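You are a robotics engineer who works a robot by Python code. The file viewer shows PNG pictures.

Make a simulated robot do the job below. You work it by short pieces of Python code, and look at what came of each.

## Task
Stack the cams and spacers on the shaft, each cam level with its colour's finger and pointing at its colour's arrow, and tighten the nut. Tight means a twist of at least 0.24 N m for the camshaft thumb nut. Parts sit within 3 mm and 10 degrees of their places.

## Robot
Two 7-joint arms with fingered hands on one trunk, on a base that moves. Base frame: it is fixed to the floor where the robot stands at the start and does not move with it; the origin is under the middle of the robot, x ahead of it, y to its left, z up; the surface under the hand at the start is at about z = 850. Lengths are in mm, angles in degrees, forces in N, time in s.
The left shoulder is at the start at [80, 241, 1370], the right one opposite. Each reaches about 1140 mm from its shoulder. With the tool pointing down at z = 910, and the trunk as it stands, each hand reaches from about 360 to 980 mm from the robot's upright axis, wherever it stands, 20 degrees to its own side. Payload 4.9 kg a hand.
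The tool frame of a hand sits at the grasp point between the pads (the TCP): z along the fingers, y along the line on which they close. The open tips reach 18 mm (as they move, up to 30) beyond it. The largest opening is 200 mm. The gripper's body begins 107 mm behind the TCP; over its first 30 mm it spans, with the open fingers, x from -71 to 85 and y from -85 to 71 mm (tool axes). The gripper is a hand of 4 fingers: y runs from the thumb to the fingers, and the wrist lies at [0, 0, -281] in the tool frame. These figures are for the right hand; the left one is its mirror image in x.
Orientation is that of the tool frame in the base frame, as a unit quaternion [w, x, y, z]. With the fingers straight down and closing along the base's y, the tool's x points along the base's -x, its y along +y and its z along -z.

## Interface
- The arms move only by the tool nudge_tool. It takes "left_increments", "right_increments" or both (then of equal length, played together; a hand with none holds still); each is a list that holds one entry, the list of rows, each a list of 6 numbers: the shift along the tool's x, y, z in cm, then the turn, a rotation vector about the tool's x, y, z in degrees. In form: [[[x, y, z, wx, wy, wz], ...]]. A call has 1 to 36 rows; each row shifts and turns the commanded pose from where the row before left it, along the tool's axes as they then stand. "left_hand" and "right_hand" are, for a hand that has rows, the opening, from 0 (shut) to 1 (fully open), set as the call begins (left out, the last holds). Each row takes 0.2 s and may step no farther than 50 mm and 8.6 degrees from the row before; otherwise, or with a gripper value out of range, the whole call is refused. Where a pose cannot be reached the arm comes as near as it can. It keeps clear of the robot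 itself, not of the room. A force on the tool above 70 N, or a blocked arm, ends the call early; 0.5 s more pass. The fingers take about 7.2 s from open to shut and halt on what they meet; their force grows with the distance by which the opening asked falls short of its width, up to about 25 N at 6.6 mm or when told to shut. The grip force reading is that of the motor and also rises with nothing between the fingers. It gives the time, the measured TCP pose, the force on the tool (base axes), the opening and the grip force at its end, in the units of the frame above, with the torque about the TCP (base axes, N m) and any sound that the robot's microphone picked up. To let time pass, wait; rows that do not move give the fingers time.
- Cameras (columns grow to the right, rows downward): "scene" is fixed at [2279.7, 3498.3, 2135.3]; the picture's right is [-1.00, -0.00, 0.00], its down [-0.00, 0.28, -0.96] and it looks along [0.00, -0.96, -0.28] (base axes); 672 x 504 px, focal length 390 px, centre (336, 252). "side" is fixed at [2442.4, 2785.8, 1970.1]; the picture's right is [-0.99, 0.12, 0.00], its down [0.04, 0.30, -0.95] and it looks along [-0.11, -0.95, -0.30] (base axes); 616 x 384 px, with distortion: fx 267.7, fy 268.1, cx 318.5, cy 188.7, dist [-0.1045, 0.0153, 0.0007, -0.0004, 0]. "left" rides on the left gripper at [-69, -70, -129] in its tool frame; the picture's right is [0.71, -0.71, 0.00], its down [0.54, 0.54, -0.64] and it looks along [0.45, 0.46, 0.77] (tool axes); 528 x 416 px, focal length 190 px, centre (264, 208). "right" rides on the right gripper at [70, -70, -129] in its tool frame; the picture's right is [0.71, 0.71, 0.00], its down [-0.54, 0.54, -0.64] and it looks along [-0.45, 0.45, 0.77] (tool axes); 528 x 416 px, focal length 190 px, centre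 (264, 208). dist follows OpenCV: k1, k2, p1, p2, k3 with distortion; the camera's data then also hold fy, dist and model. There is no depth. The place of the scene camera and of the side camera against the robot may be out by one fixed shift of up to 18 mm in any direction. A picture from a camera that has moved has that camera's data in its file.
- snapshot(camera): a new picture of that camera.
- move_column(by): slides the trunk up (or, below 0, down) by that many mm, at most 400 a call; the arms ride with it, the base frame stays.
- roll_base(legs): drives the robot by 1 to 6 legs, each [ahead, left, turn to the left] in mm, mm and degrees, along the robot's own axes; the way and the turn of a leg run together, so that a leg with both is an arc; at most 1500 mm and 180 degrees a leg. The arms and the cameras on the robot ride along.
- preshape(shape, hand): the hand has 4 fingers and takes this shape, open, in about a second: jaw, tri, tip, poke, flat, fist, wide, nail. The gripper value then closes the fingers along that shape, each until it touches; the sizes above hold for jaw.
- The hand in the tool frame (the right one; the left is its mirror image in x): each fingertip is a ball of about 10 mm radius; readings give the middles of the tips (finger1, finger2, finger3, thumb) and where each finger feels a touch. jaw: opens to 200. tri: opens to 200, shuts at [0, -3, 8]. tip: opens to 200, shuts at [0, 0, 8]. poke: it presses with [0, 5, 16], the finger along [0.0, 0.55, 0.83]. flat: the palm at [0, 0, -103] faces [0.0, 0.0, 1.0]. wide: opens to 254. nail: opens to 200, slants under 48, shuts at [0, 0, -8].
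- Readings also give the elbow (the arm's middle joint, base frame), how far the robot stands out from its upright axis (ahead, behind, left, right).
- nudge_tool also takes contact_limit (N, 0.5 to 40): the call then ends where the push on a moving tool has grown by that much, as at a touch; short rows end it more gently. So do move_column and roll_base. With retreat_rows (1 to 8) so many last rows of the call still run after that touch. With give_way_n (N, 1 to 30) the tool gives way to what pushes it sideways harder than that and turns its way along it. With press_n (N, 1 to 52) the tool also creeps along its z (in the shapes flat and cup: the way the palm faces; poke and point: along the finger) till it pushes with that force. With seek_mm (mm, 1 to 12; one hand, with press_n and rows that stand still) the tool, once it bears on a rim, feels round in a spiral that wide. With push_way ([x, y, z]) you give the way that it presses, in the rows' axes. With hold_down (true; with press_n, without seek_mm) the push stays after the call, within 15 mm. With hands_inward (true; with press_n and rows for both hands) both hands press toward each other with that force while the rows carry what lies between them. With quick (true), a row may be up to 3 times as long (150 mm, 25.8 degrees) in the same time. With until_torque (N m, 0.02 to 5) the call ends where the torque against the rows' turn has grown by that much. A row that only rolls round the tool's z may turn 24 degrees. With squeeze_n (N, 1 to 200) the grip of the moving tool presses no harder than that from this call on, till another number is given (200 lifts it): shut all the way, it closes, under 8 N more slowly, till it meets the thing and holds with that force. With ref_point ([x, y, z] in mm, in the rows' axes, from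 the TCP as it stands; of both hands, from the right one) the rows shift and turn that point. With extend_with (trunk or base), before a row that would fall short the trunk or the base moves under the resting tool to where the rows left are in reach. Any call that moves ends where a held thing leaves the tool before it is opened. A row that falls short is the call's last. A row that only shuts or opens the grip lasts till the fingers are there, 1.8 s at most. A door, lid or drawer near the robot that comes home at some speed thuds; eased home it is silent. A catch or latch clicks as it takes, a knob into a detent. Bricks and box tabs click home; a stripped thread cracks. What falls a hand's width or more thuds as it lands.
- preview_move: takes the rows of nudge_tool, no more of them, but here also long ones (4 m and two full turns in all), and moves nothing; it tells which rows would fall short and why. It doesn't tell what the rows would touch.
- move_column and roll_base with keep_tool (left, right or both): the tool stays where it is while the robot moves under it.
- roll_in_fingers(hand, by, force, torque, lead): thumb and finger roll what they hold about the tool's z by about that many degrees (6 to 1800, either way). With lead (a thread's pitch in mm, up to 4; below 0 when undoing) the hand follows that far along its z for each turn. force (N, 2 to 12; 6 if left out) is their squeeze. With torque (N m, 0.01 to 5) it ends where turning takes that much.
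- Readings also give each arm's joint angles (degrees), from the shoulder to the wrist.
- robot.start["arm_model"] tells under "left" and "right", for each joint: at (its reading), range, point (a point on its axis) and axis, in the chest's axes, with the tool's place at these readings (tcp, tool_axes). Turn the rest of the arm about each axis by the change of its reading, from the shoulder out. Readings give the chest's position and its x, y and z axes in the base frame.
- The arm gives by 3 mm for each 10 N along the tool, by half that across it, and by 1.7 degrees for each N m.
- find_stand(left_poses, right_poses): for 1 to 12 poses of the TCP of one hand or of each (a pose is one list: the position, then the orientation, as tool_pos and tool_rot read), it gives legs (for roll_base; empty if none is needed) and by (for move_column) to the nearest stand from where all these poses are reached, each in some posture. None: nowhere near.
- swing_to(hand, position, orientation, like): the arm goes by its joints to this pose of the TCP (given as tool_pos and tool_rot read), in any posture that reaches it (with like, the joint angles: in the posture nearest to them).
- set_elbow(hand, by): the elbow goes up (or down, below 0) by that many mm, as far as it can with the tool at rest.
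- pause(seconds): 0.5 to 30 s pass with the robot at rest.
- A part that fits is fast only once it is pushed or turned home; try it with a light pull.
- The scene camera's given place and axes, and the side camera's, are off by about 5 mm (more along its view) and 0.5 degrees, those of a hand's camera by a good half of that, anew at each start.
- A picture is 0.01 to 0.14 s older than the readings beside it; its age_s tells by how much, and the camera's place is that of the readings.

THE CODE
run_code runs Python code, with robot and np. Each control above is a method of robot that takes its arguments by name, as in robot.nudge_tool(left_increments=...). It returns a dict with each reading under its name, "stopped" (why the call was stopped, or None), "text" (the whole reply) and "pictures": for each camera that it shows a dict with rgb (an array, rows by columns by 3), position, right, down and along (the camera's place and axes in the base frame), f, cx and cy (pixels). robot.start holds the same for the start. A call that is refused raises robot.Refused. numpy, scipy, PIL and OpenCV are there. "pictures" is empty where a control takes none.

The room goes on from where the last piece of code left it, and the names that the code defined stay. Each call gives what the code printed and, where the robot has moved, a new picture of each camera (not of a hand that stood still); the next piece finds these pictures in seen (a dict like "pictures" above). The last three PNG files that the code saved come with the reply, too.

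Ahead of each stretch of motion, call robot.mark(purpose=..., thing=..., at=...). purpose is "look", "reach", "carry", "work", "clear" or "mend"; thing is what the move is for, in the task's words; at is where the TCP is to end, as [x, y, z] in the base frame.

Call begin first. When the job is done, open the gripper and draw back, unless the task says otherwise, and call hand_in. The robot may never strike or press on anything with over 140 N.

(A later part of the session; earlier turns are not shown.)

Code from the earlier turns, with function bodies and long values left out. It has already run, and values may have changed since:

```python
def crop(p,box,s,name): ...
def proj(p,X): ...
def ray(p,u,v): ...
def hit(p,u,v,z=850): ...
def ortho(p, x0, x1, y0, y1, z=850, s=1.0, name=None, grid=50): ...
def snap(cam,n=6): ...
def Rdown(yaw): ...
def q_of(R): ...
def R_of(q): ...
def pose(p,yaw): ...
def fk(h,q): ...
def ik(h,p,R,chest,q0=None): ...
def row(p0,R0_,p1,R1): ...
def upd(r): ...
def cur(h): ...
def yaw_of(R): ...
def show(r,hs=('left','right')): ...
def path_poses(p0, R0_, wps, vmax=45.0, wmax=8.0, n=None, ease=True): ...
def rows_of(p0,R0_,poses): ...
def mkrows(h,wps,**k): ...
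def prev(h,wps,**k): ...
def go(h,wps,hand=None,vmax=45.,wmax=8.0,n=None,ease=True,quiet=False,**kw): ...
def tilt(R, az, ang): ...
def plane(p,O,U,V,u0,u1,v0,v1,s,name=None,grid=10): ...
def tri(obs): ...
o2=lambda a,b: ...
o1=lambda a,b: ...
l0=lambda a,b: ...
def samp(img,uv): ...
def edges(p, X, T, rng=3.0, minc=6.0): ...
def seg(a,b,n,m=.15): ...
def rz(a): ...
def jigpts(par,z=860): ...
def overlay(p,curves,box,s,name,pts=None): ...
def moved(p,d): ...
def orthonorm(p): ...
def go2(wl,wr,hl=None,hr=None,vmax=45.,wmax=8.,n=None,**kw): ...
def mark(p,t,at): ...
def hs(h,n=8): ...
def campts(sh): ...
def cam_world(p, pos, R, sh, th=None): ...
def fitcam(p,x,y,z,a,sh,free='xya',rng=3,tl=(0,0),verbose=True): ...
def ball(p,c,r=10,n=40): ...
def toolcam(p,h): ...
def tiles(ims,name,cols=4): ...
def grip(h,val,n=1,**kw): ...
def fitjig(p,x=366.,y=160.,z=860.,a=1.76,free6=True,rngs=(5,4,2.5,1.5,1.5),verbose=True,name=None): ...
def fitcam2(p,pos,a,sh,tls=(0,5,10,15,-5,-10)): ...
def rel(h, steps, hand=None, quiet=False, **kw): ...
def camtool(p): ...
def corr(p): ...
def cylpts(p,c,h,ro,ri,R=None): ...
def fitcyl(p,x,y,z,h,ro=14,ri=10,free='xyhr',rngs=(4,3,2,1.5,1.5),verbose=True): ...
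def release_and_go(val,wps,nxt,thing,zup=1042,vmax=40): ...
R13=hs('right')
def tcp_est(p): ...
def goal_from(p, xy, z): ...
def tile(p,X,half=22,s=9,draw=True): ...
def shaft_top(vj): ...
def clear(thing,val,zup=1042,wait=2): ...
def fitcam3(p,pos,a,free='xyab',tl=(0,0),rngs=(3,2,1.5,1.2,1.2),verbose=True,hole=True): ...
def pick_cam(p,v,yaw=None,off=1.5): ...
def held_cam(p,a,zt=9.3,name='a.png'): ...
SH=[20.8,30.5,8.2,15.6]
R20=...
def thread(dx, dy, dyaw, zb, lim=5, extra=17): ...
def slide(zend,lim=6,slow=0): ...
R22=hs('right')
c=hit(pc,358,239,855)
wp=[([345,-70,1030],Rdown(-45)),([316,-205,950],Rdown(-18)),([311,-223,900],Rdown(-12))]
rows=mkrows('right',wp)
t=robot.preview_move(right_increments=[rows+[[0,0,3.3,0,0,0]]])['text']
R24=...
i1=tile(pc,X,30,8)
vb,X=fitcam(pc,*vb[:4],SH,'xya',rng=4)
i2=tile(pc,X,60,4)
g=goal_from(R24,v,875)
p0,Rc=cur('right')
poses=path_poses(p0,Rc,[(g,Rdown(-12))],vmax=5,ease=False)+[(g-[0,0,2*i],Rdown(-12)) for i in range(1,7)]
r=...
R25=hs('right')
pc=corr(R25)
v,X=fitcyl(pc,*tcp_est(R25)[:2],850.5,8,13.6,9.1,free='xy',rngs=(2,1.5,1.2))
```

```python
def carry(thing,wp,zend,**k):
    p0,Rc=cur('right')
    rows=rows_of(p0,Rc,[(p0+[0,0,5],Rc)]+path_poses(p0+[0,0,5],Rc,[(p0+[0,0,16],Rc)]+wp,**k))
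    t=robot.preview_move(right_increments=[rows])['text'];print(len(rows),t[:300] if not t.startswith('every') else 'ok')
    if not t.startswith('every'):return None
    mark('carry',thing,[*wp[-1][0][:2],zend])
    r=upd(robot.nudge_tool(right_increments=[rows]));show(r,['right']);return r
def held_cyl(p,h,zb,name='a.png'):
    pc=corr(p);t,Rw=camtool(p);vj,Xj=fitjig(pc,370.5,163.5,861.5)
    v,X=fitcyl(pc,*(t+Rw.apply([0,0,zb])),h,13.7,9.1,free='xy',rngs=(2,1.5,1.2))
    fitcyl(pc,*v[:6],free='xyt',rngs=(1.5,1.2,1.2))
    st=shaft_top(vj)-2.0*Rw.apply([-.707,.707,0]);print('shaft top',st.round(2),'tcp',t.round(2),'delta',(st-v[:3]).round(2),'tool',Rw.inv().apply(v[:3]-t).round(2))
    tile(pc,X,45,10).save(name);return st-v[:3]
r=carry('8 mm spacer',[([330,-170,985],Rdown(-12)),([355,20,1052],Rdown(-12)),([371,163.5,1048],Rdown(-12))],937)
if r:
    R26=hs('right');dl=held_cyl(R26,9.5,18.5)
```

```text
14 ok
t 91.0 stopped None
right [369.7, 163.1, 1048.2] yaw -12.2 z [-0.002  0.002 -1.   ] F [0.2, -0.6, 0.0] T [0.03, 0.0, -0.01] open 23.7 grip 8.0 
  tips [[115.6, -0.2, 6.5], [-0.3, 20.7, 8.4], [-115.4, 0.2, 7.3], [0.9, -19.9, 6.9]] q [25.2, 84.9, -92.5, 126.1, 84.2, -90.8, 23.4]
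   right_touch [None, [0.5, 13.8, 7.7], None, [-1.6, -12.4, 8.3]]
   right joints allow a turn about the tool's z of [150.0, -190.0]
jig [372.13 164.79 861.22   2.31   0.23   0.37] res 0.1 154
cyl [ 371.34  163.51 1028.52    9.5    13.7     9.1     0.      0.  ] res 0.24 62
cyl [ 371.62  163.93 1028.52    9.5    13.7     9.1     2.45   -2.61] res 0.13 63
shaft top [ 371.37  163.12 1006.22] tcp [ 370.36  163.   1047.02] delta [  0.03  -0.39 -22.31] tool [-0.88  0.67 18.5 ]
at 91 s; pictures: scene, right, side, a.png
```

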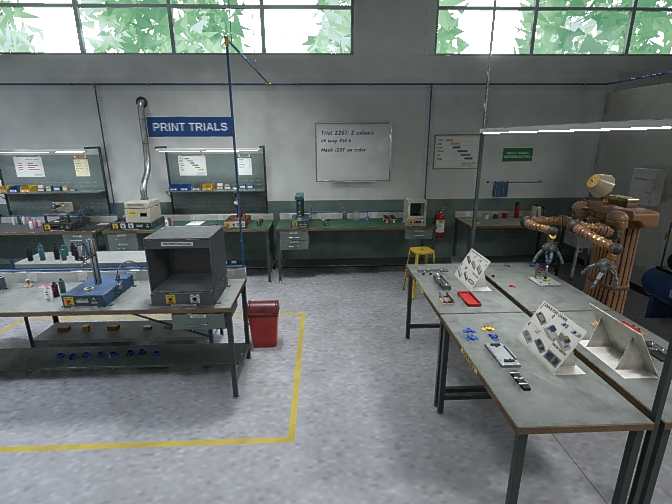

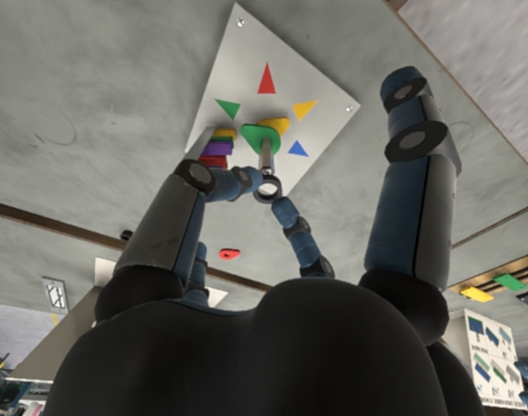

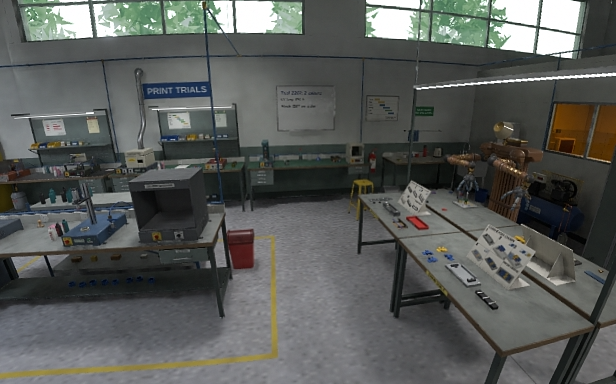

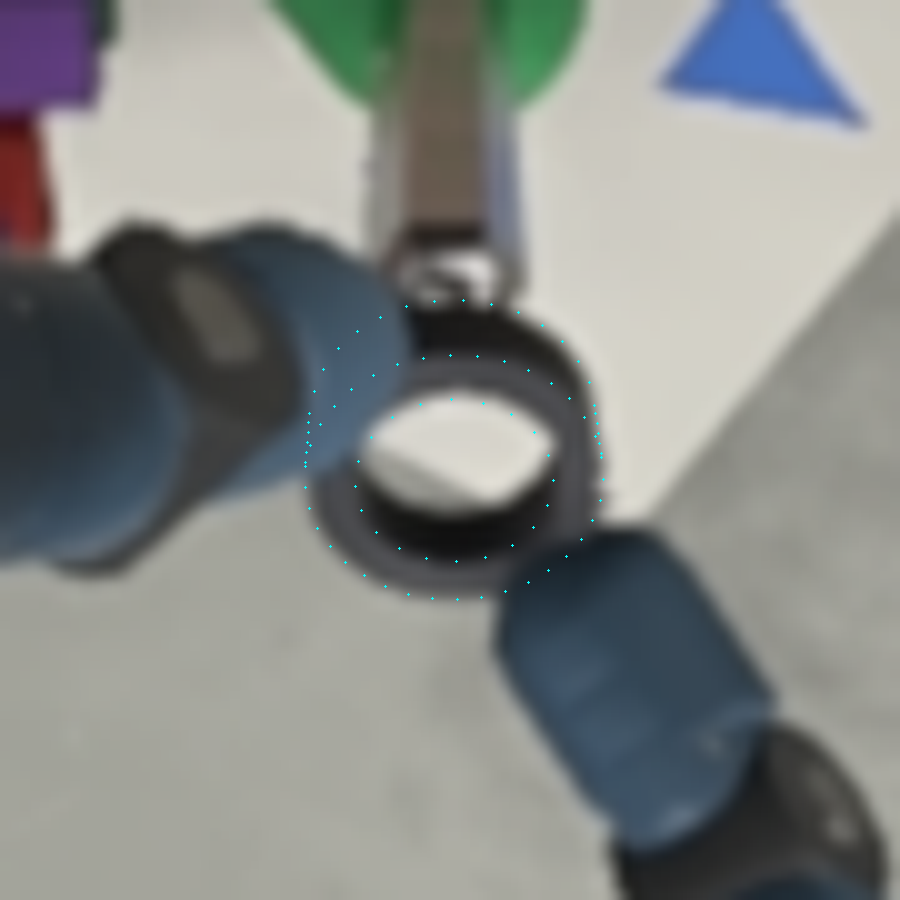

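```python
r=thread(.2,-.2,0,19)
if r['stopped'] is None: r=slide(940,lim=5)
R27=hs('right');overlay(R27,[],(170,120,360,300),5,'a.png')
```

```text
t 94.2 stopped None
right [371.7, 163.6, 1004.0] yaw -12.2 z [-0.002  0.002 -1.   ] F [0.1, 0.7, -0.6] T [-0.03, 0.01, 0.0] open 24.1 grip 8.0 
  tips [[115.6, -0.2, 6.5], [-0.3, 20.7, 8.4], [-115.4, 0.2, 7.3], [0.9, -19.9, 6.9]] q [25.4, 82.0, -97.2, 125.1, 79.1, -88.7, 22.7]
   right_touch [None, [0.8, 14.1, 8.9], None, [-1.4, -13.7, 9.5]]
   right joints allow a turn about the tool's z of [160.0, -190.0]
t 97.3 stopped None
right [369.4, 160.9, 940.2] yaw -12.2 z [-0.002  0.002 -1.   ] F [0.5, 0.8, -0.3] T [0.02, -0.02, 0.06] open 23.2 grip 7.6 
  tips [[115.6, -0.2, 6.5], [-0.3, 20.4, 8.2], [-115.4, 0.2, 7.3], [0.9, -19.9, 6.9]] q [25.5, 78.0, -103.5, 122.7, 72.4, -85.2, 21.8]
   right_touch [None, [1.7, 14.1, 9.5], None, [-0.9, -12.3, 9.1]]
   right joints allow a turn about the tool's z of [160.0, -200.0]
at 97 s; pictures: scene, right, side, a.png
```

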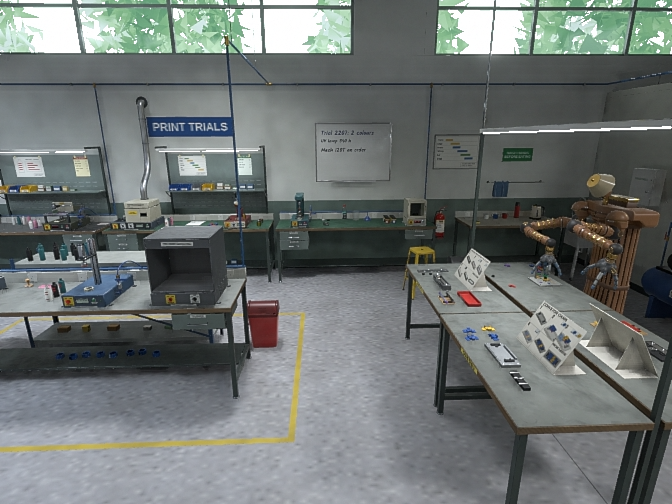

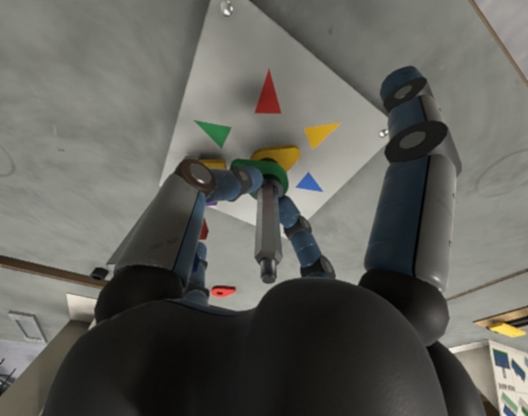

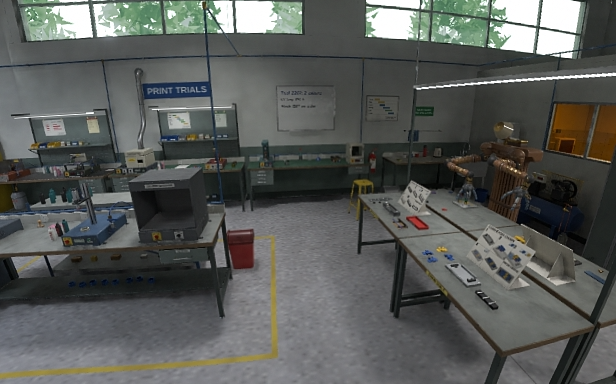

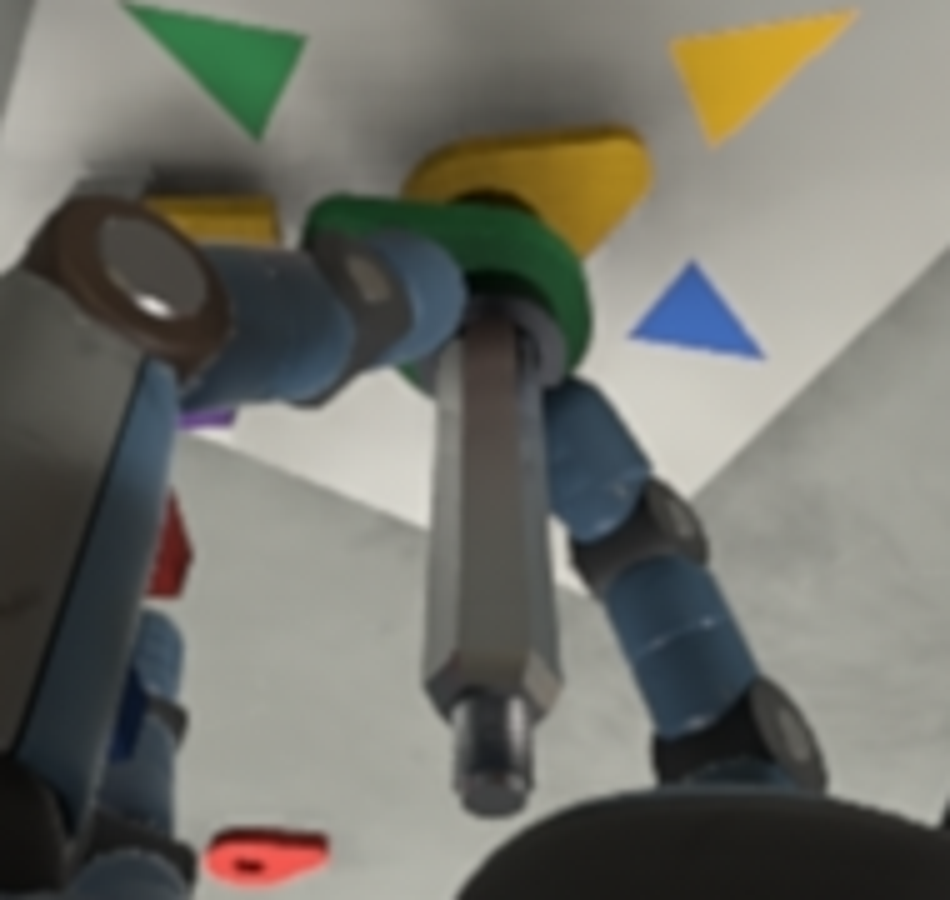

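```python
r=clear('8 mm spacer',0.30)
R28=hs('right')
def reach(thing,wp,zend=869,**k):
    rows=mkrows('right',wp);t=robot.preview_move(right_increments=[rows+[[0,0,(wp[-1][0][2]-zend)/10,0,0,0]]])['text']
    if not t.startswith('every'):print(t);return None
    mark('reach',thing,[*wp[-1][0][:2],zend]);return go('right',wp,**k)
r=reach('purple cam',[([450,-110,1028],Rdown(-35)),([500,-292,945],Rdown(-50)),([507,-310,900],Rdown(-52))])
R29=hs('right');pc=corr(R29);vp,X=fitcam(pc,507,-310,860.5,-15,SH,'xya',rng=4);vp3,X3=fitcam3(pc,vp[:3],vp[3]);print(tcp_est(R29));tiles([tile(pc,X,40,8),tile(pc,X3,40,8)],'a.png')
```

```text
t 100.2 stopped None
right [370.3, 161.9, 1041.6] yaw -12.2 z [-0.002  0.002 -1.   ] F [-1.0, -0.3, -0.6] T [-0.02, -0.02, -0.04] open 59.8 grip 0.0 
  tips [[145.5, 0.2, -13.3], [-0.8, 40.2, 8.3], [-144.1, 0.1, -11.5], [0.1, -40.3, 8.8]] q [25.4, 84.2, -93.0, 126.0, 83.3, -90.8, 23.1]
   right joints allow a turn about the tool's z of [150.0, -190.0]
t 104.1 stopped None
right [510.1, -308.4, 901.3] yaw -51.7 z [ 0.003 -0.004 -1.   ] F [0.5, -0.2, 0.3] T [-0.01, 0.01, -0.02] open 59.8 grip 0.1 
  tips [[145.5, 0.2, -13.3], [-0.8, 40.2, 8.3], [-144.1, 0.1, -11.5], [0.1, -40.3, 8.8]] q [73.0, 78.4, -104.3, 104.9, 74.4, -79.2, -3.1]
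   right joints allow a turn about the tool's z of [190.0, -170.0]
[ 503.96 -311.52  860.5   -14.81    0.      0.     20.8    30.5     8.2    15.6 ] res 0.19 109
cam [ 503.88 -311.44  860.5   -15.      0.      0.     -0.25   -0.46] res 0.18 117 tool [ 3.13 -7.86 40.5 ]
[ 511.78547034 -308.85405149  901.0300382 ]
at 104 s; pictures: scene, right, side, a.png
```

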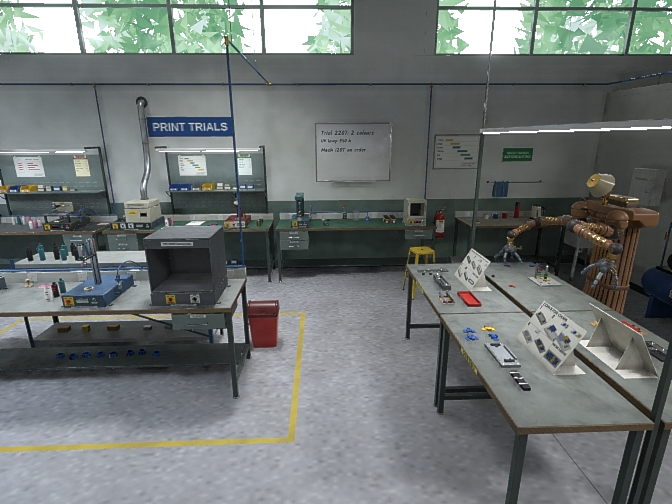

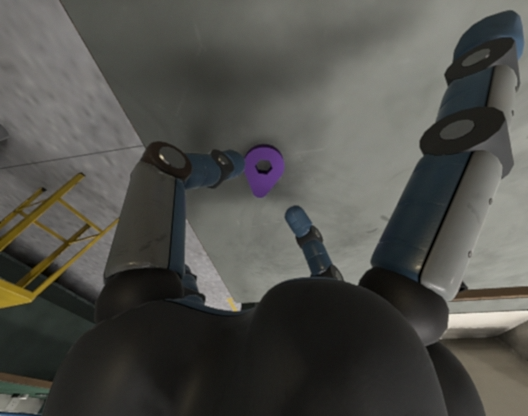

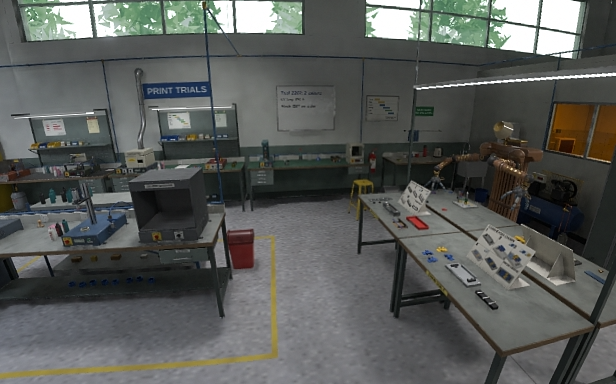

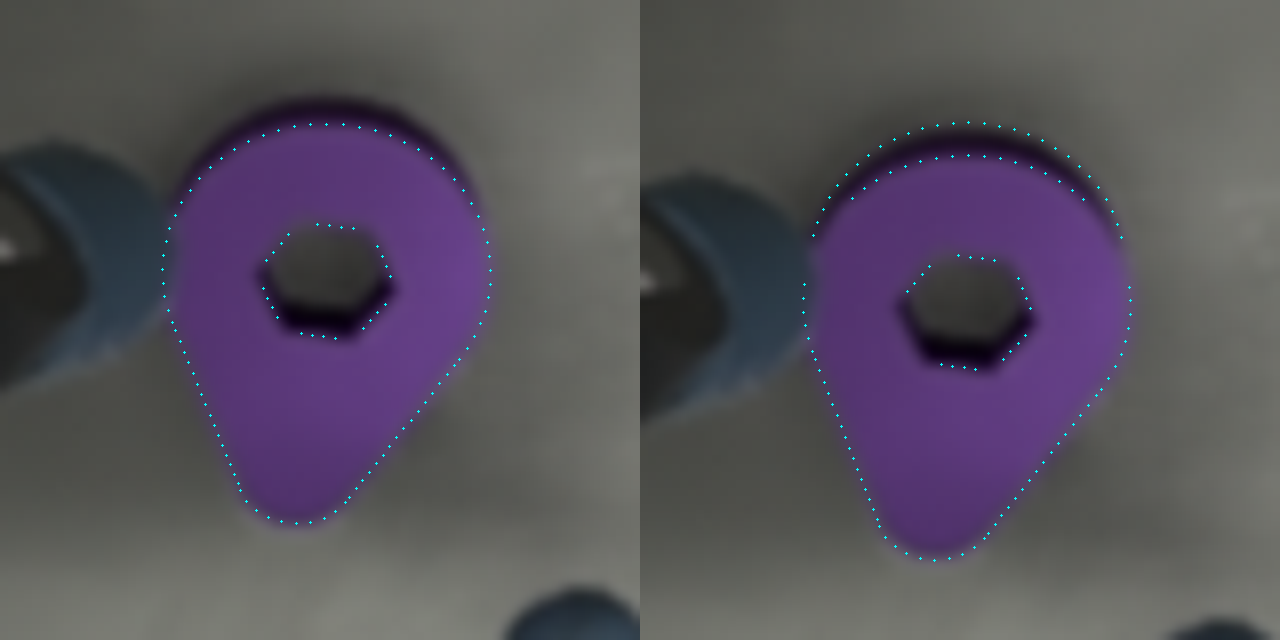

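```python
r=pick_cam(R29,vp3,yaw=-52,off=1.2)
if r['stopped'] and r['right_tool_pos'][2]<872.5:
    r=grip('right',0,squeeze_n=10)
R30=hs('right');pc=corr(R30);t,Rw=camtool(R30);v,X=fitcam3(pc,t+Rw.apply([1,-.5,9]),-15);tile(pc,X,40,10).save('a.png');print('rel',v[3]-yaw_of(Rw))
```

```text
t 106.9 stopped stopped in row 12 (right hand): the force on the tool changed by as much as was asked; the commanded pose now lies on the row's line, as far along as the tool got
right [502.7, -313.2, 869.8] yaw -52.2 z [ 0.004 -0.002 -1.   ] F [0.6, 0.4, 0.8] T [0.0, 0.01, -0.03] open 60.2 grip 0.0 
  tips [[145.5, 0.2, -13.3], [-0.8, 40.2, 8.3], [-144.1, 0.1, -11.5], [0.1, -40.3, 8.8]] q [73.8, 76.0, -106.4, 103.8, 71.8, -77.8, -3.4]
   right joints allow a turn about the tool's z of [200.0, -170.0]
   stopped in row 12 (right hand) the force on the tool changed by as much as was asked; the commanded pose now lies on the row's line, as far along as the tool got
t 108.6 stopped None
right [502.6, -313.1, 869.8] yaw -52.2 z [ 0.004 -0.002 -1.   ] F [-0.9, 0.6, 0.3] T [0.01, -0.03, 0.0] open 40.1 grip 9.8 
  tips [[131.1, 0.1, -2.5], [0.2, 27.5, 6.8], [-130.7, 0.2, -0.5], [0.2, -27.7, 7.9]] q [73.8, 76.0, -106.4, 103.8, 71.8, -77.7, -3.4]
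   left_mean force [-0.07, -0.06, -0.14]
   right_mean force [0.07, 0.16, 0.42]
   right_touch [None, [-2.1, 22.1, 8.7], None, [0.9, -20.8, 9.4]]
   right joints allow a turn about the tool's z of [200.0, -170.0]
cam [ 503.   -312.89  859.42  -16.43    0.      0.     -0.2    -0.25] res 0.21 114 tool [-0.06 -0.13  9.01]
rel 35.83958428215587
at 109 s; pictures: scene, right, side, a.png
```

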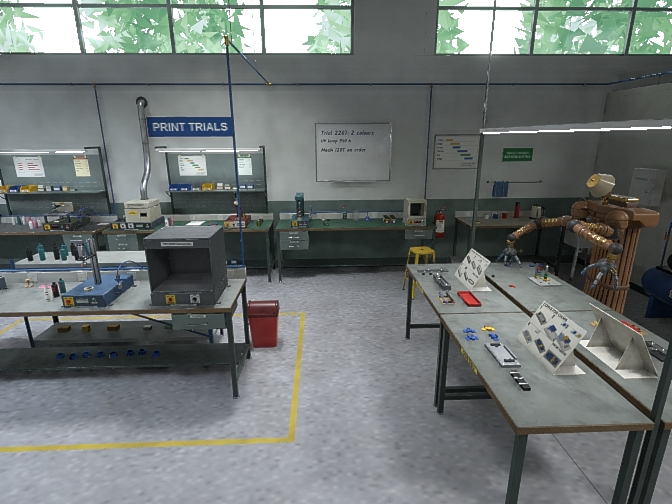

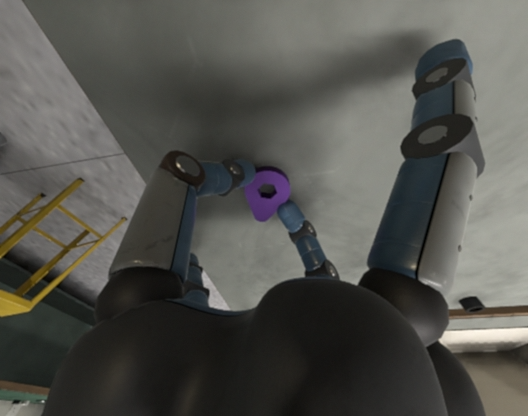

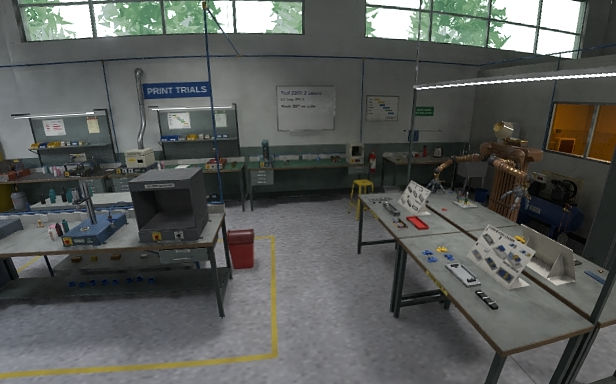

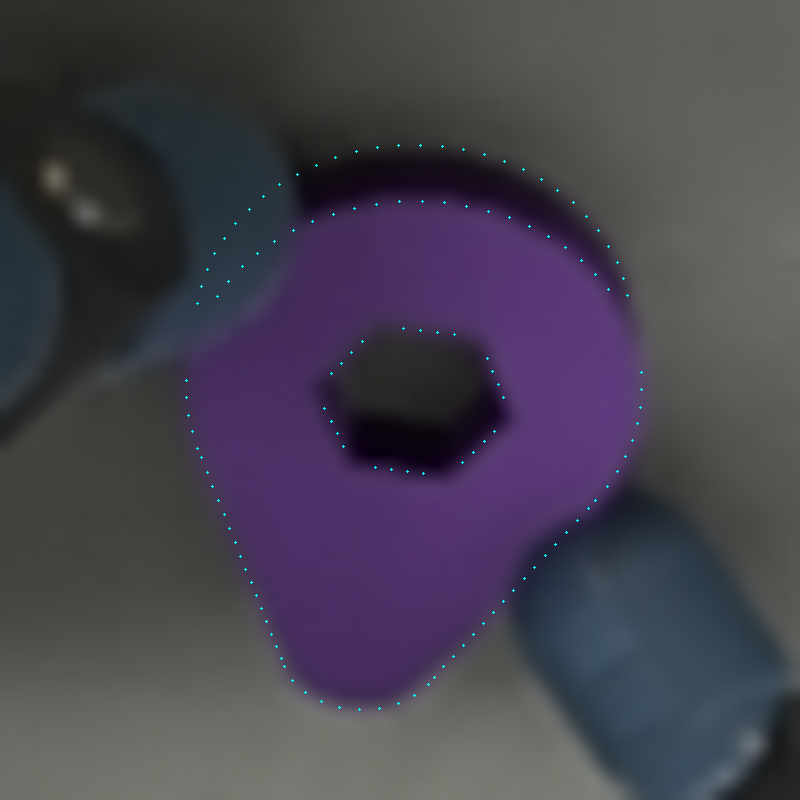

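```python
def held_cam(p,a,zt=9.0,name='a.png'):
    pc=corr(p);t,Rw=camtool(p)
    vj,Xj=fitjig(pc,370.5,163.5,861.5)
    v,X=fitcam3(pc,t+Rw.apply([.5,0,zt]),a)
    v2,X2=fitcam3(pc,v[:3],v[3],'xyatb',rngs=(2,1.5,1.2,1.2))
    st=shaft_top(vj)-1.7*Rw.apply([-.707,.707,0]);print('shaft top',st.round(2),'tcp',t.round(2),'delta',(st-v[:3]).round(2),'rel',round(v[3]-yaw_of(Rw),1))
    overlay(pc,[X,Xj],(190,100,340,240),7,name);return st-v[:3],v
r=carry('purple cam',[([480,-230,980],Rdown(-42)),([410,20,1052],Rdown(-16)),([371,163,1048],Rdown(-3.6))],946)
if r:
    R31=hs('right');dl,v=held_cam(R31,32)
```

```text
16 ok
t 112.3 stopped None
right [371.7, 163.3, 1048.1] yaw -3.4 z [-0.004  0.004 -1.   ] F [0.4, -0.2, 0.2] T [-0.03, -0.02, 0.01] open 40.1 grip 10.7 
  tips [[114.4, 0.3, 7.2], [0.2, 27.5, 6.8], [-124.3, -1.3, 4.8], [0.2, -27.7, 7.9]] q [25.3, 84.9, -92.6, 125.7, 84.2, -90.6, 14.4]
   right_touch [None, [-1.6, 21.6, 9.2], None, [1.0, -20.7, 9.1]]
   right joints allow a turn about the tool's z of [160.0, -180.0]
jig [372.14 163.54 861.56   2.26   0.12   0.56] res 0.1 141
cam [ 372.58  161.72 1040.21   32.7     0.      0.     -0.54    0.31] res 0.1 115 tool [ 0.36 -0.34  9.  ]
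cam [ 372.59  161.67 1040.21   32.59    1.31   -0.09   -0.54    0.27] res 0.11 113 tool [ 0.35 -0.4   9.  ]
shaft top [ 372.28  162.11 1006.55] tcp [ 373.01  162.03 1049.21] delta [ -0.3    0.39 -33.66] rel 36.2
at 112 s; pictures: scene, right, side, a.png
```

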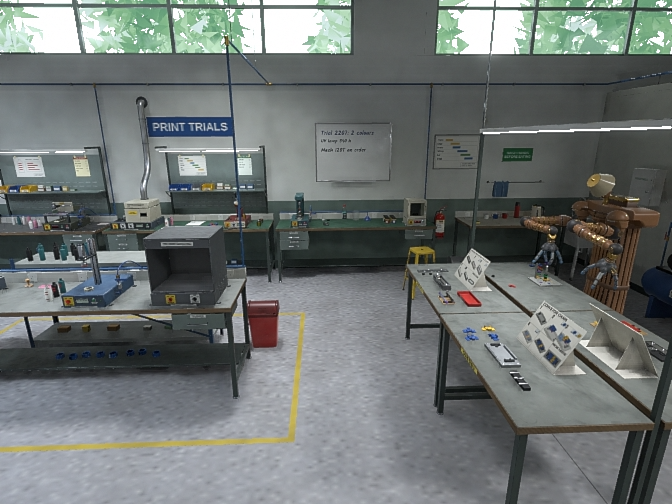

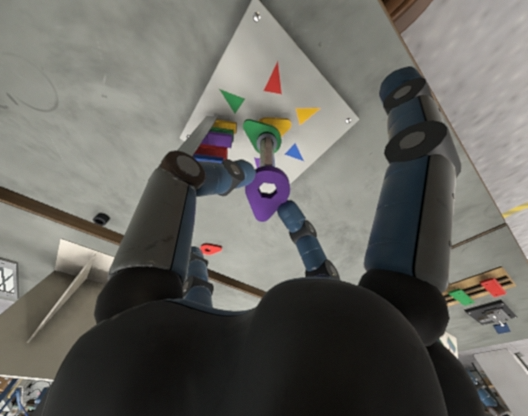

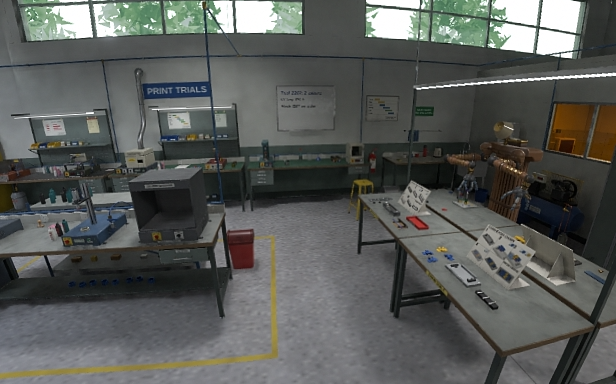

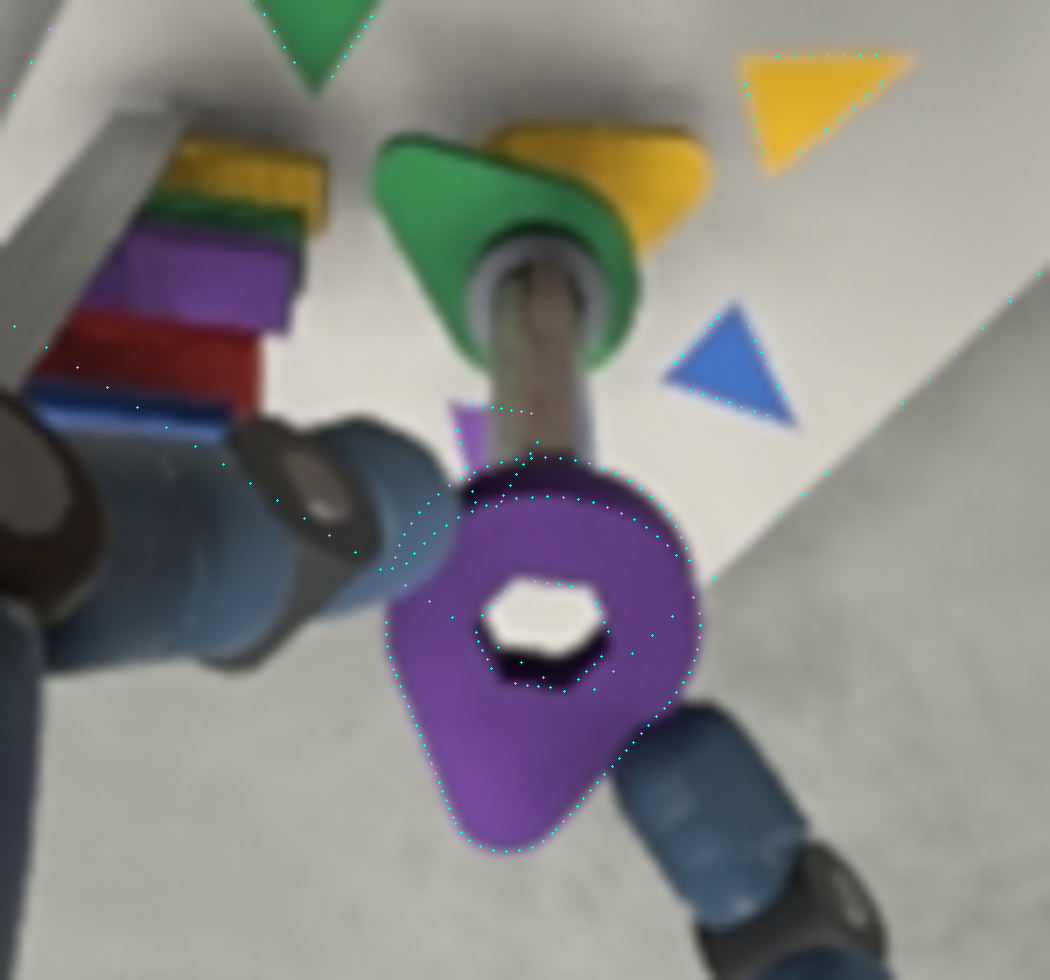

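```python
r=thread(-.2,.4,-.4,19)
if r['stopped'] is None: r=slide(950,lim=6,slow=4)
R32=hs('right');overlay(R32,[],(150,100,360,300),5,'a.png')
```

```text
t 115.1 stopped stopped in row 11 (right hand): the force on the tool changed by as much as was asked; the commanded pose now lies on the row's line, as far along as the tool got
right [370.8, 163.8, 1018.5] yaw -3.9 z [-0.006  0.002 -1.   ] F [1.2, -1.4, -0.7] T [-0.04, -0.04, 0.04] open 40.1 grip 10.1 
  tips [[114.4, 0.3, 7.2], [0.2, 29.3, 7.7], [-124.3, -1.3, 4.8], [0.2, -28.1, 7.2]] q [25.2, 82.6, -95.6, 125.2, 80.6, -89.6, 14.7]
   right_touch [None, [-1.7, 22.4, 10.4], None, [0.7, -21.3, 8.9]]
   right joints allow a turn about the tool's z of [160.0, -180.0]
   stopped in row 11 (right hand) the force on the tool changed by as much as was asked; the commanded pose now lies on the row's line, as far along as the tool got
at 115 s; pictures: scene, right, side, a.png
```

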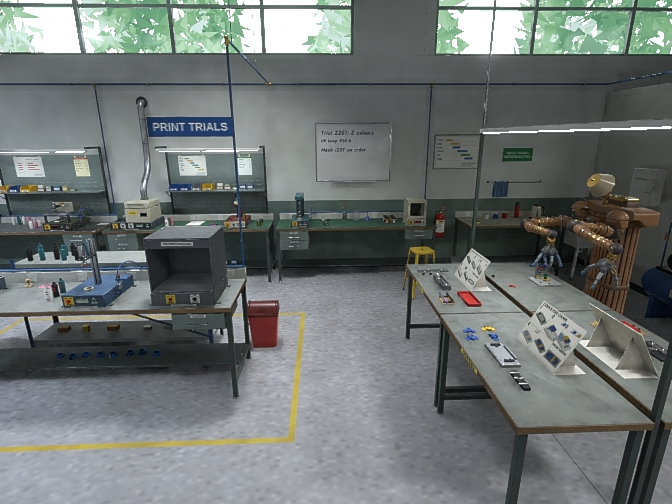

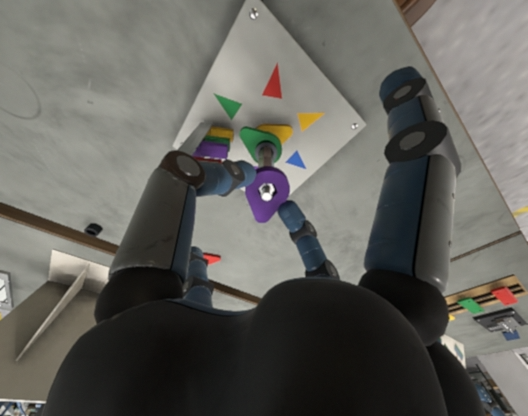

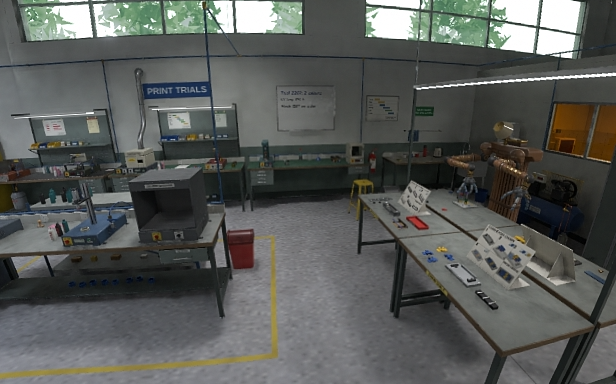

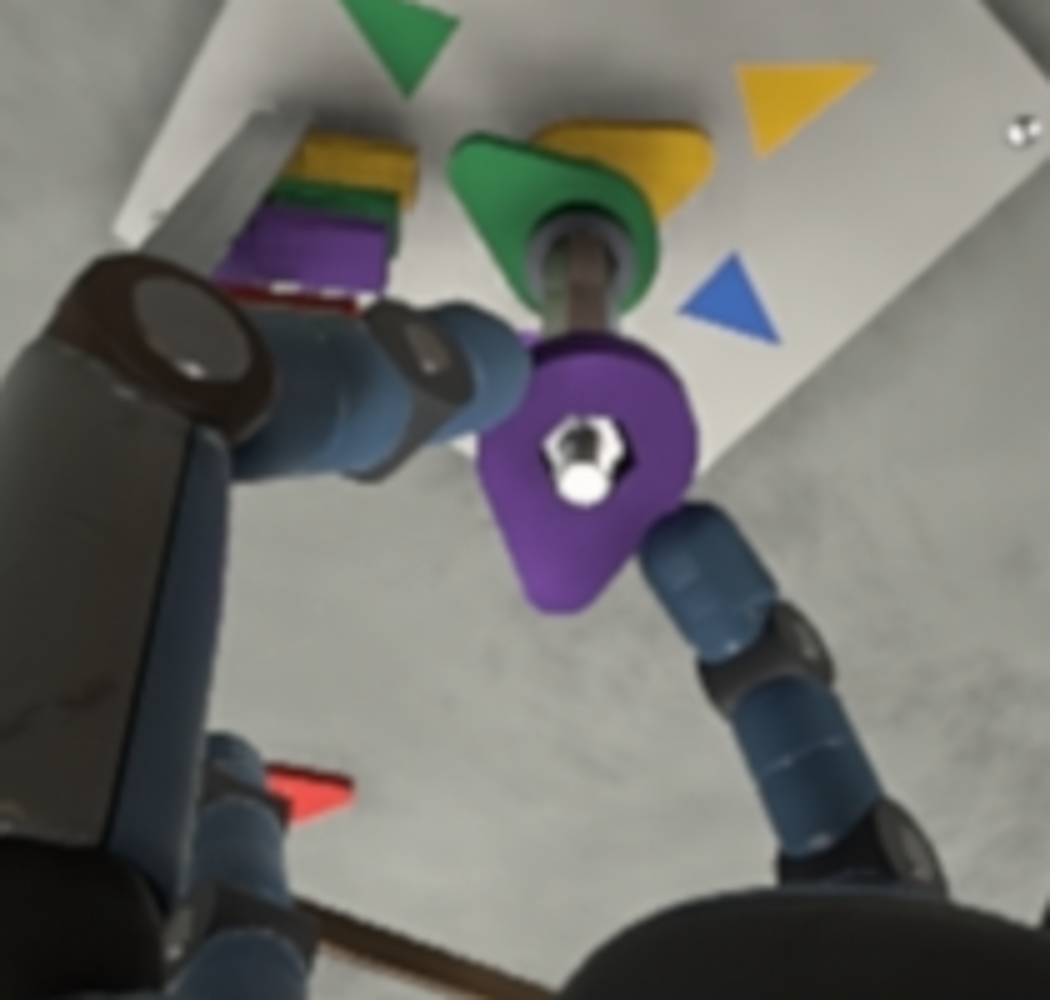

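```python
r=rel('right',[(0.7,-0.8,-.3,0)]+[(0,0,-1.5)]*3+[(0,0,-3)]*4,contact_limit=5)
if r['stopped'] is None: r=slide(950,lim=6,slow=4)
R33=hs('right');overlay(R33,[],(150,100,360,300),5,'a.png')
```

```text
t 117.0 stopped None
right [371.7, 164.7, 1001.1] yaw -3.9 z [-0.006  0.002 -1.   ] F [0.7, -2.7, 0.3] T [-0.03, -0.03, 0.0] open 39.4 grip 10.2 
  tips [[114.4, 0.3, 7.2], [0.3, 28.5, 7.5], [-124.3, -1.3, 4.8], [0.6, -28.1, 8.7]] q [25.3, 81.3, -97.2, 124.5, 78.8, -88.9, 14.2]
   right_touch [None, [-1.2, 20.2, 9.1], None, [1.8, -20.4, 8.8]]
   right joints allow a turn about the tool's z of [160.0, -180.0]
t 120.7 stopped stopped in row 15 (right hand): the force on the tool changed by as much as was asked; the commanded pose now lies on the row's line, as far along as the tool got
right [372.4, 163.9, 947.3] yaw -3.9 z [-0.006  0.004 -1.   ] F [1.5, 0.4, 1.0] T [0.03, -0.03, 0.0] open 39.6 grip 10.5 
  tips [[114.4, 0.3, 7.2], [-0.4, 29.5, 8.0], [-124.3, -1.3, 4.8], [0.4, -27.8, 6.6]] q [25.5, 78.0, -102.6, 122.6, 73.1, -85.8, 13.3]
   right_touch [None, [-2.4, 21.6, 8.6], None, [0.4, -21.7, 8.6]]
   right joints allow a turn about the tool's z of [170.0, -190.0]
   stopped in row 15 (right hand) the force on the tool changed by as much as was asked; the commanded pose now lies on the row's line, as far along as the tool got
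at 121 s; pictures: scene, right, side, a.png
```

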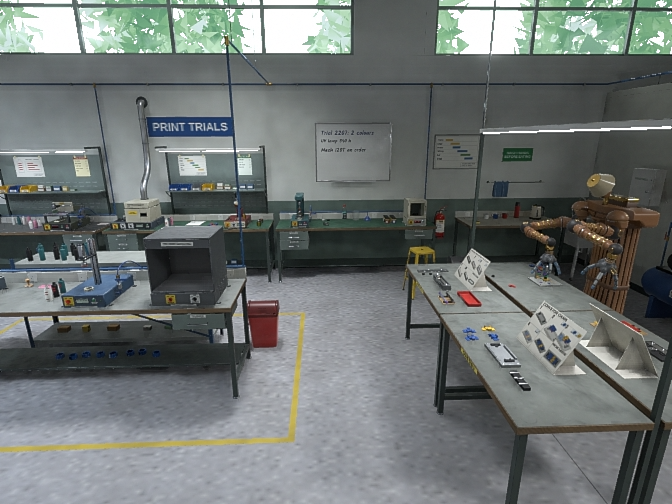

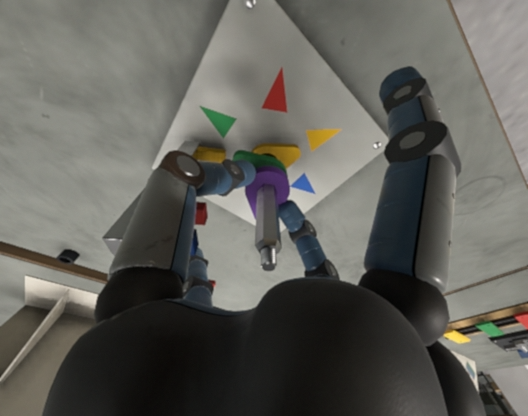

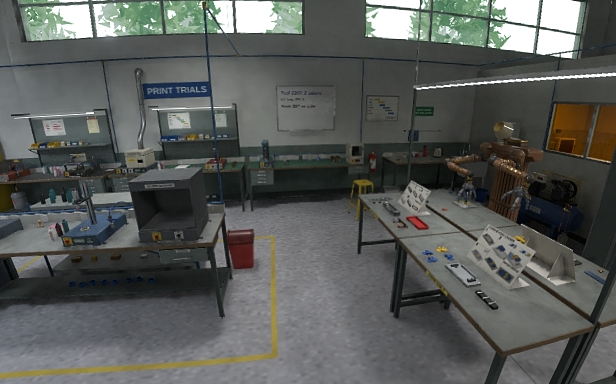

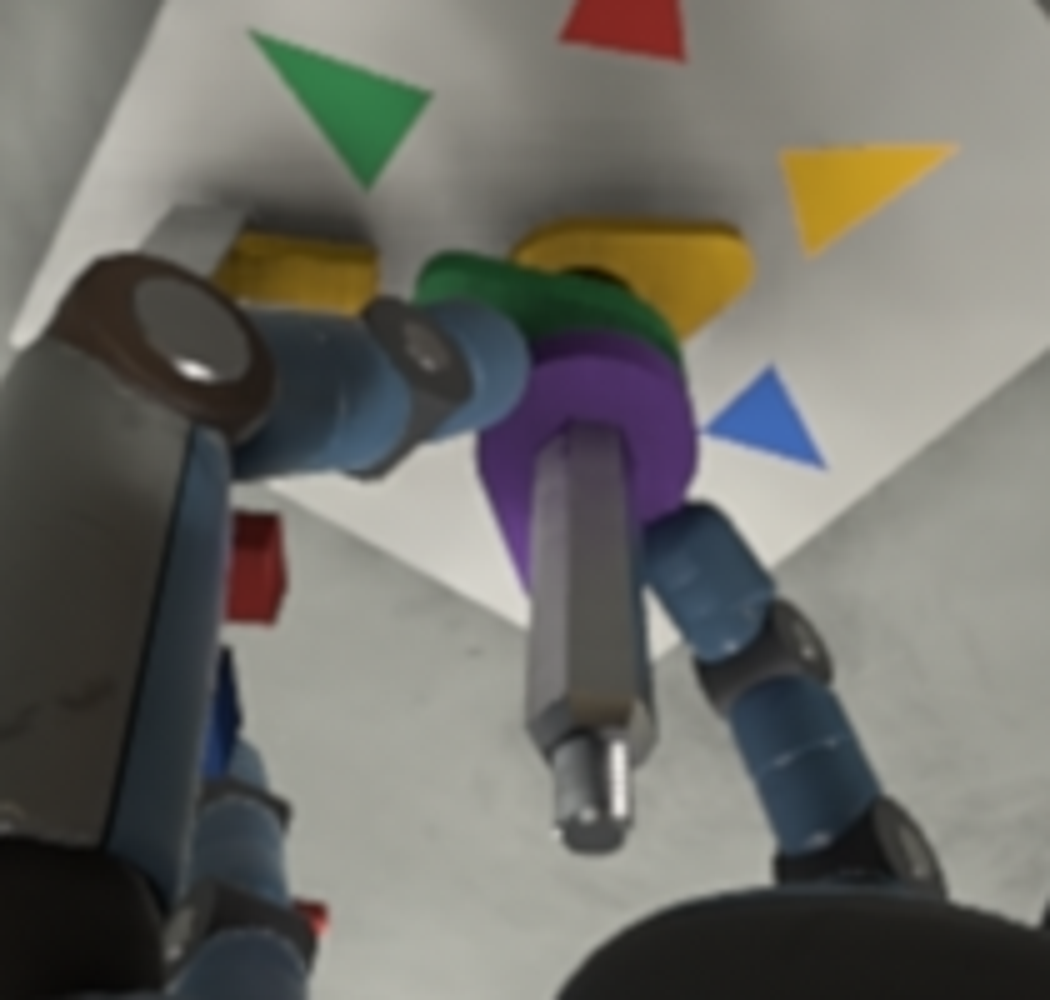

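```python
r=clear('purple cam',0.25)
R34=hs('right')
r=reach('32 mm spacer',[([335,5,1036],Rdown(-7)),([323,-56,980],Rdown(-8)),([322,-59,920],Rdown(-8))],zend=878,hand=0.21,vmax=40)
if r:
    R35=hs('right');pc=corr(R35);v,X=fitcyl(pc,322,-59,850.5,31,13.7,9.1,free='xyh',rngs=(3,2,1.5,1.2));tile(pc,X,30,10).save('a.png');print(tcp_est(R35))
```

```text
t 124.1 stopped None
right [370.7, 164.0, 1041.3] yaw -4.1 z [-0.004 -0.004 -1.   ] F [-0.3, 0.0, 0.2] T [0.01, 0.04, 0.0] open 51.0 grip 0.0 
  tips [[145.6, 0.7, -12.6], [-0.1, 35.1, 7.9], [-146.2, -0.1, -13.2], [0.3, -35.5, 8.3]] q [25.1, 83.7, -93.1, 125.8, 83.0, -91.4, 15.2]
   right joints allow a turn about the tool's z of [160.0, -180.0]
t 126.7 stopped None
right [324.8, -61.2, 917.9] yaw -7.7 z [ 0.008  0.005 -1.   ] F [-0.9, 0.2, 0.4] T [-0.02, 0.0, 0.02] open 41.9 grip 0.0 
  tips [[145.6, 0.7, -12.6], [-0.3, 30.6, 7.1], [-144.3, 0.6, -11.1], [-0.3, -31.3, 8.3]] q [61.0, 78.5, -114.6, 139.2, 63.1, -83.0, 0.4]
   right joints allow a turn about the tool's z of [190.0, -200.0]
cyl [324.61 -58.2  850.5   30.11  13.7    9.1    0.     0.  ] res 0.2 80
[326.48784778 -61.81237479 918.04938867]
at 127 s; pictures: scene, right, side, a.png
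```

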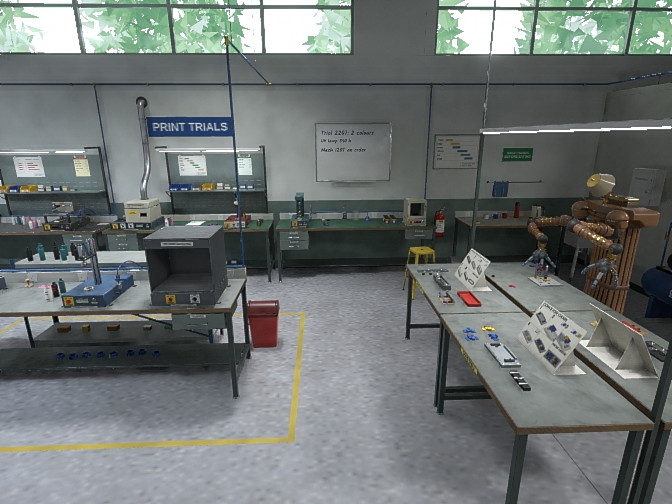

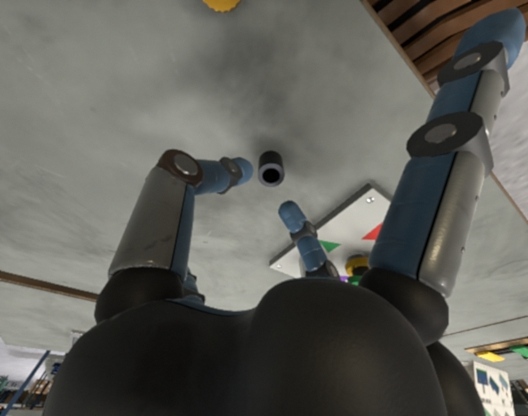

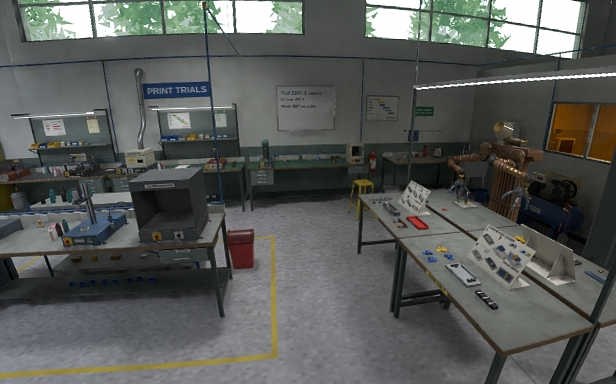

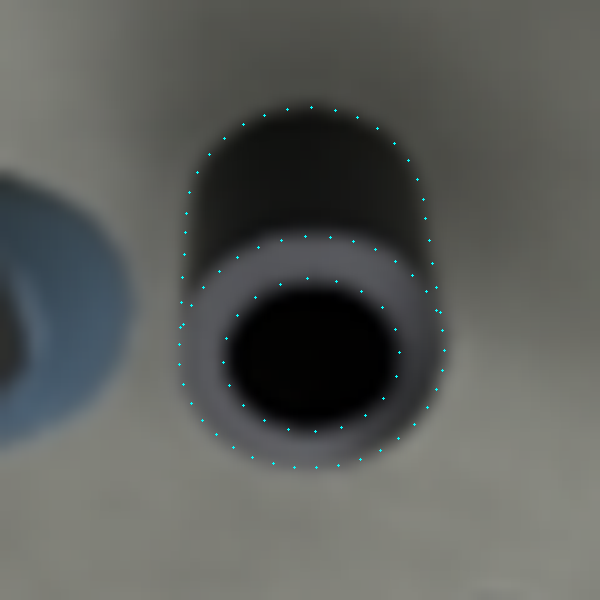

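```python
g=goal_from(R35,v,877)
r=go('right',[(g+[0,0,22],Rdown(-8)),(g,Rdown(-8))],vmax=14)
r=grip('right',0,squeeze_n=10)
R36=hs('right');pc=corr(R36);v,X=fitcyl(pc,*tcp_est(R36)[:2],850.5,30.5,13.7,9.1,free='xyh',rngs=(3,2,1.5,1.2));off=camtool(R36)[1].inv().apply(v[:3]-tcp_est(R36));print(off)
if abs(off[0])<3 and 20<r['right_opening']<28:
    r=carry('32 mm spacer',[([332,-45,990],Rdown(-8)),([350,40,1062],Rdown(-9)),([371.3,163,1056],Rdown(-10))],965,vmax=38)
    if r:
        R37=hs('right');dl=held_cyl(R37,30.5,26)
```

```text
t 128.2 stopped None
right [323.3, -56.3, 875.9] yaw -8.4 z [-0.002 -0.004 -1.   ] F [-0.2, -0.2, 0.2] T [0.01, 0.03, 0.0] open 41.9 grip 0.0 
  tips [[145.6, 0.7, -12.6], [-0.3, 30.6, 7.1], [-144.3, 0.6, -11.1], [-0.3, -31.3, 8.3]] q [60.0, 75.6, -119.0, 136.1, 58.8, -81.8, 0.7]
   right joints allow a turn about the tool's z of [200.0, -200.0]
t 129.9 stopped None
right [323.3, -56.3, 875.7] yaw -8.4 z [-0.002 -0.004 -1.   ] F [0.5, -0.9, 0.6] T [0.02, 0.02, 0.02] open 24.0 grip 10.3 
  tips [[131.6, 0.2, -2.0], [0.3, 21.1, 7.5], [-130.5, 0.1, -1.0], [0.1, -18.6, 7.1]] q [60.0, 75.6, -119.1, 136.1, 58.8, -81.8, 0.7]
   left_mean force [-0.02, -0.1, -0.28]
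   right_mean force [-0.17, -0.02, 0.29]
   right_touch [None, [-0.4, 13.1, 6.7], None, [-0.1, -12.0, 7.3]]
   right joints allow a turn about the tool's z of [200.0, -200.0]
cyl [324.01 -56.62 850.5   30.58  13.7    9.1    0.     0.  ] res 0.11 74
[-1.72929592  1.27293968 25.52276419]
13 ok
t 132.9 stopped None
right [371.1, 161.4, 1058.2] yaw -9.5 z [-0.004 -0.002 -1.   ] F [-0.2, -0.3, 0.3] T [-0.01, -0.02, -0.03] open 24.2 grip 10.6 
  tips [[115.6, 0.2, 6.1], [0.3, 21.1, 7.5], [-115.7, -0.2, 7.6], [0.1, -18.6, 7.1]] q [25.3, 85.4, -91.1, 126.2, 85.6, -91.8, 20.6]
   right_touch [None, [-1.2, 14.2, 6.5], None, [-0.5, -11.7, 6.6]]
   right joints allow a turn about the tool's z of [150.0, -190.0]
jig [371.09 165.32 861.2    2.33   0.29   0.24] res 0.12 151
cyl [ 372.11  162.76 1031.84   30.5    13.7     9.1     0.      0.  ] res 0.1 74
cyl [ 372.21  162.91 1031.84   30.5    13.7     9.1     0.41   -0.3 ] res 0.12 75
shaft top [ 370.07  163.41 1006.2 ] tcp [ 369.88  161.58 1057.84] delta [ -2.04   0.65 -25.64] tool [-2.11  1.52 25.99]
at 133 s; pictures: scene, right, side, a.png
```

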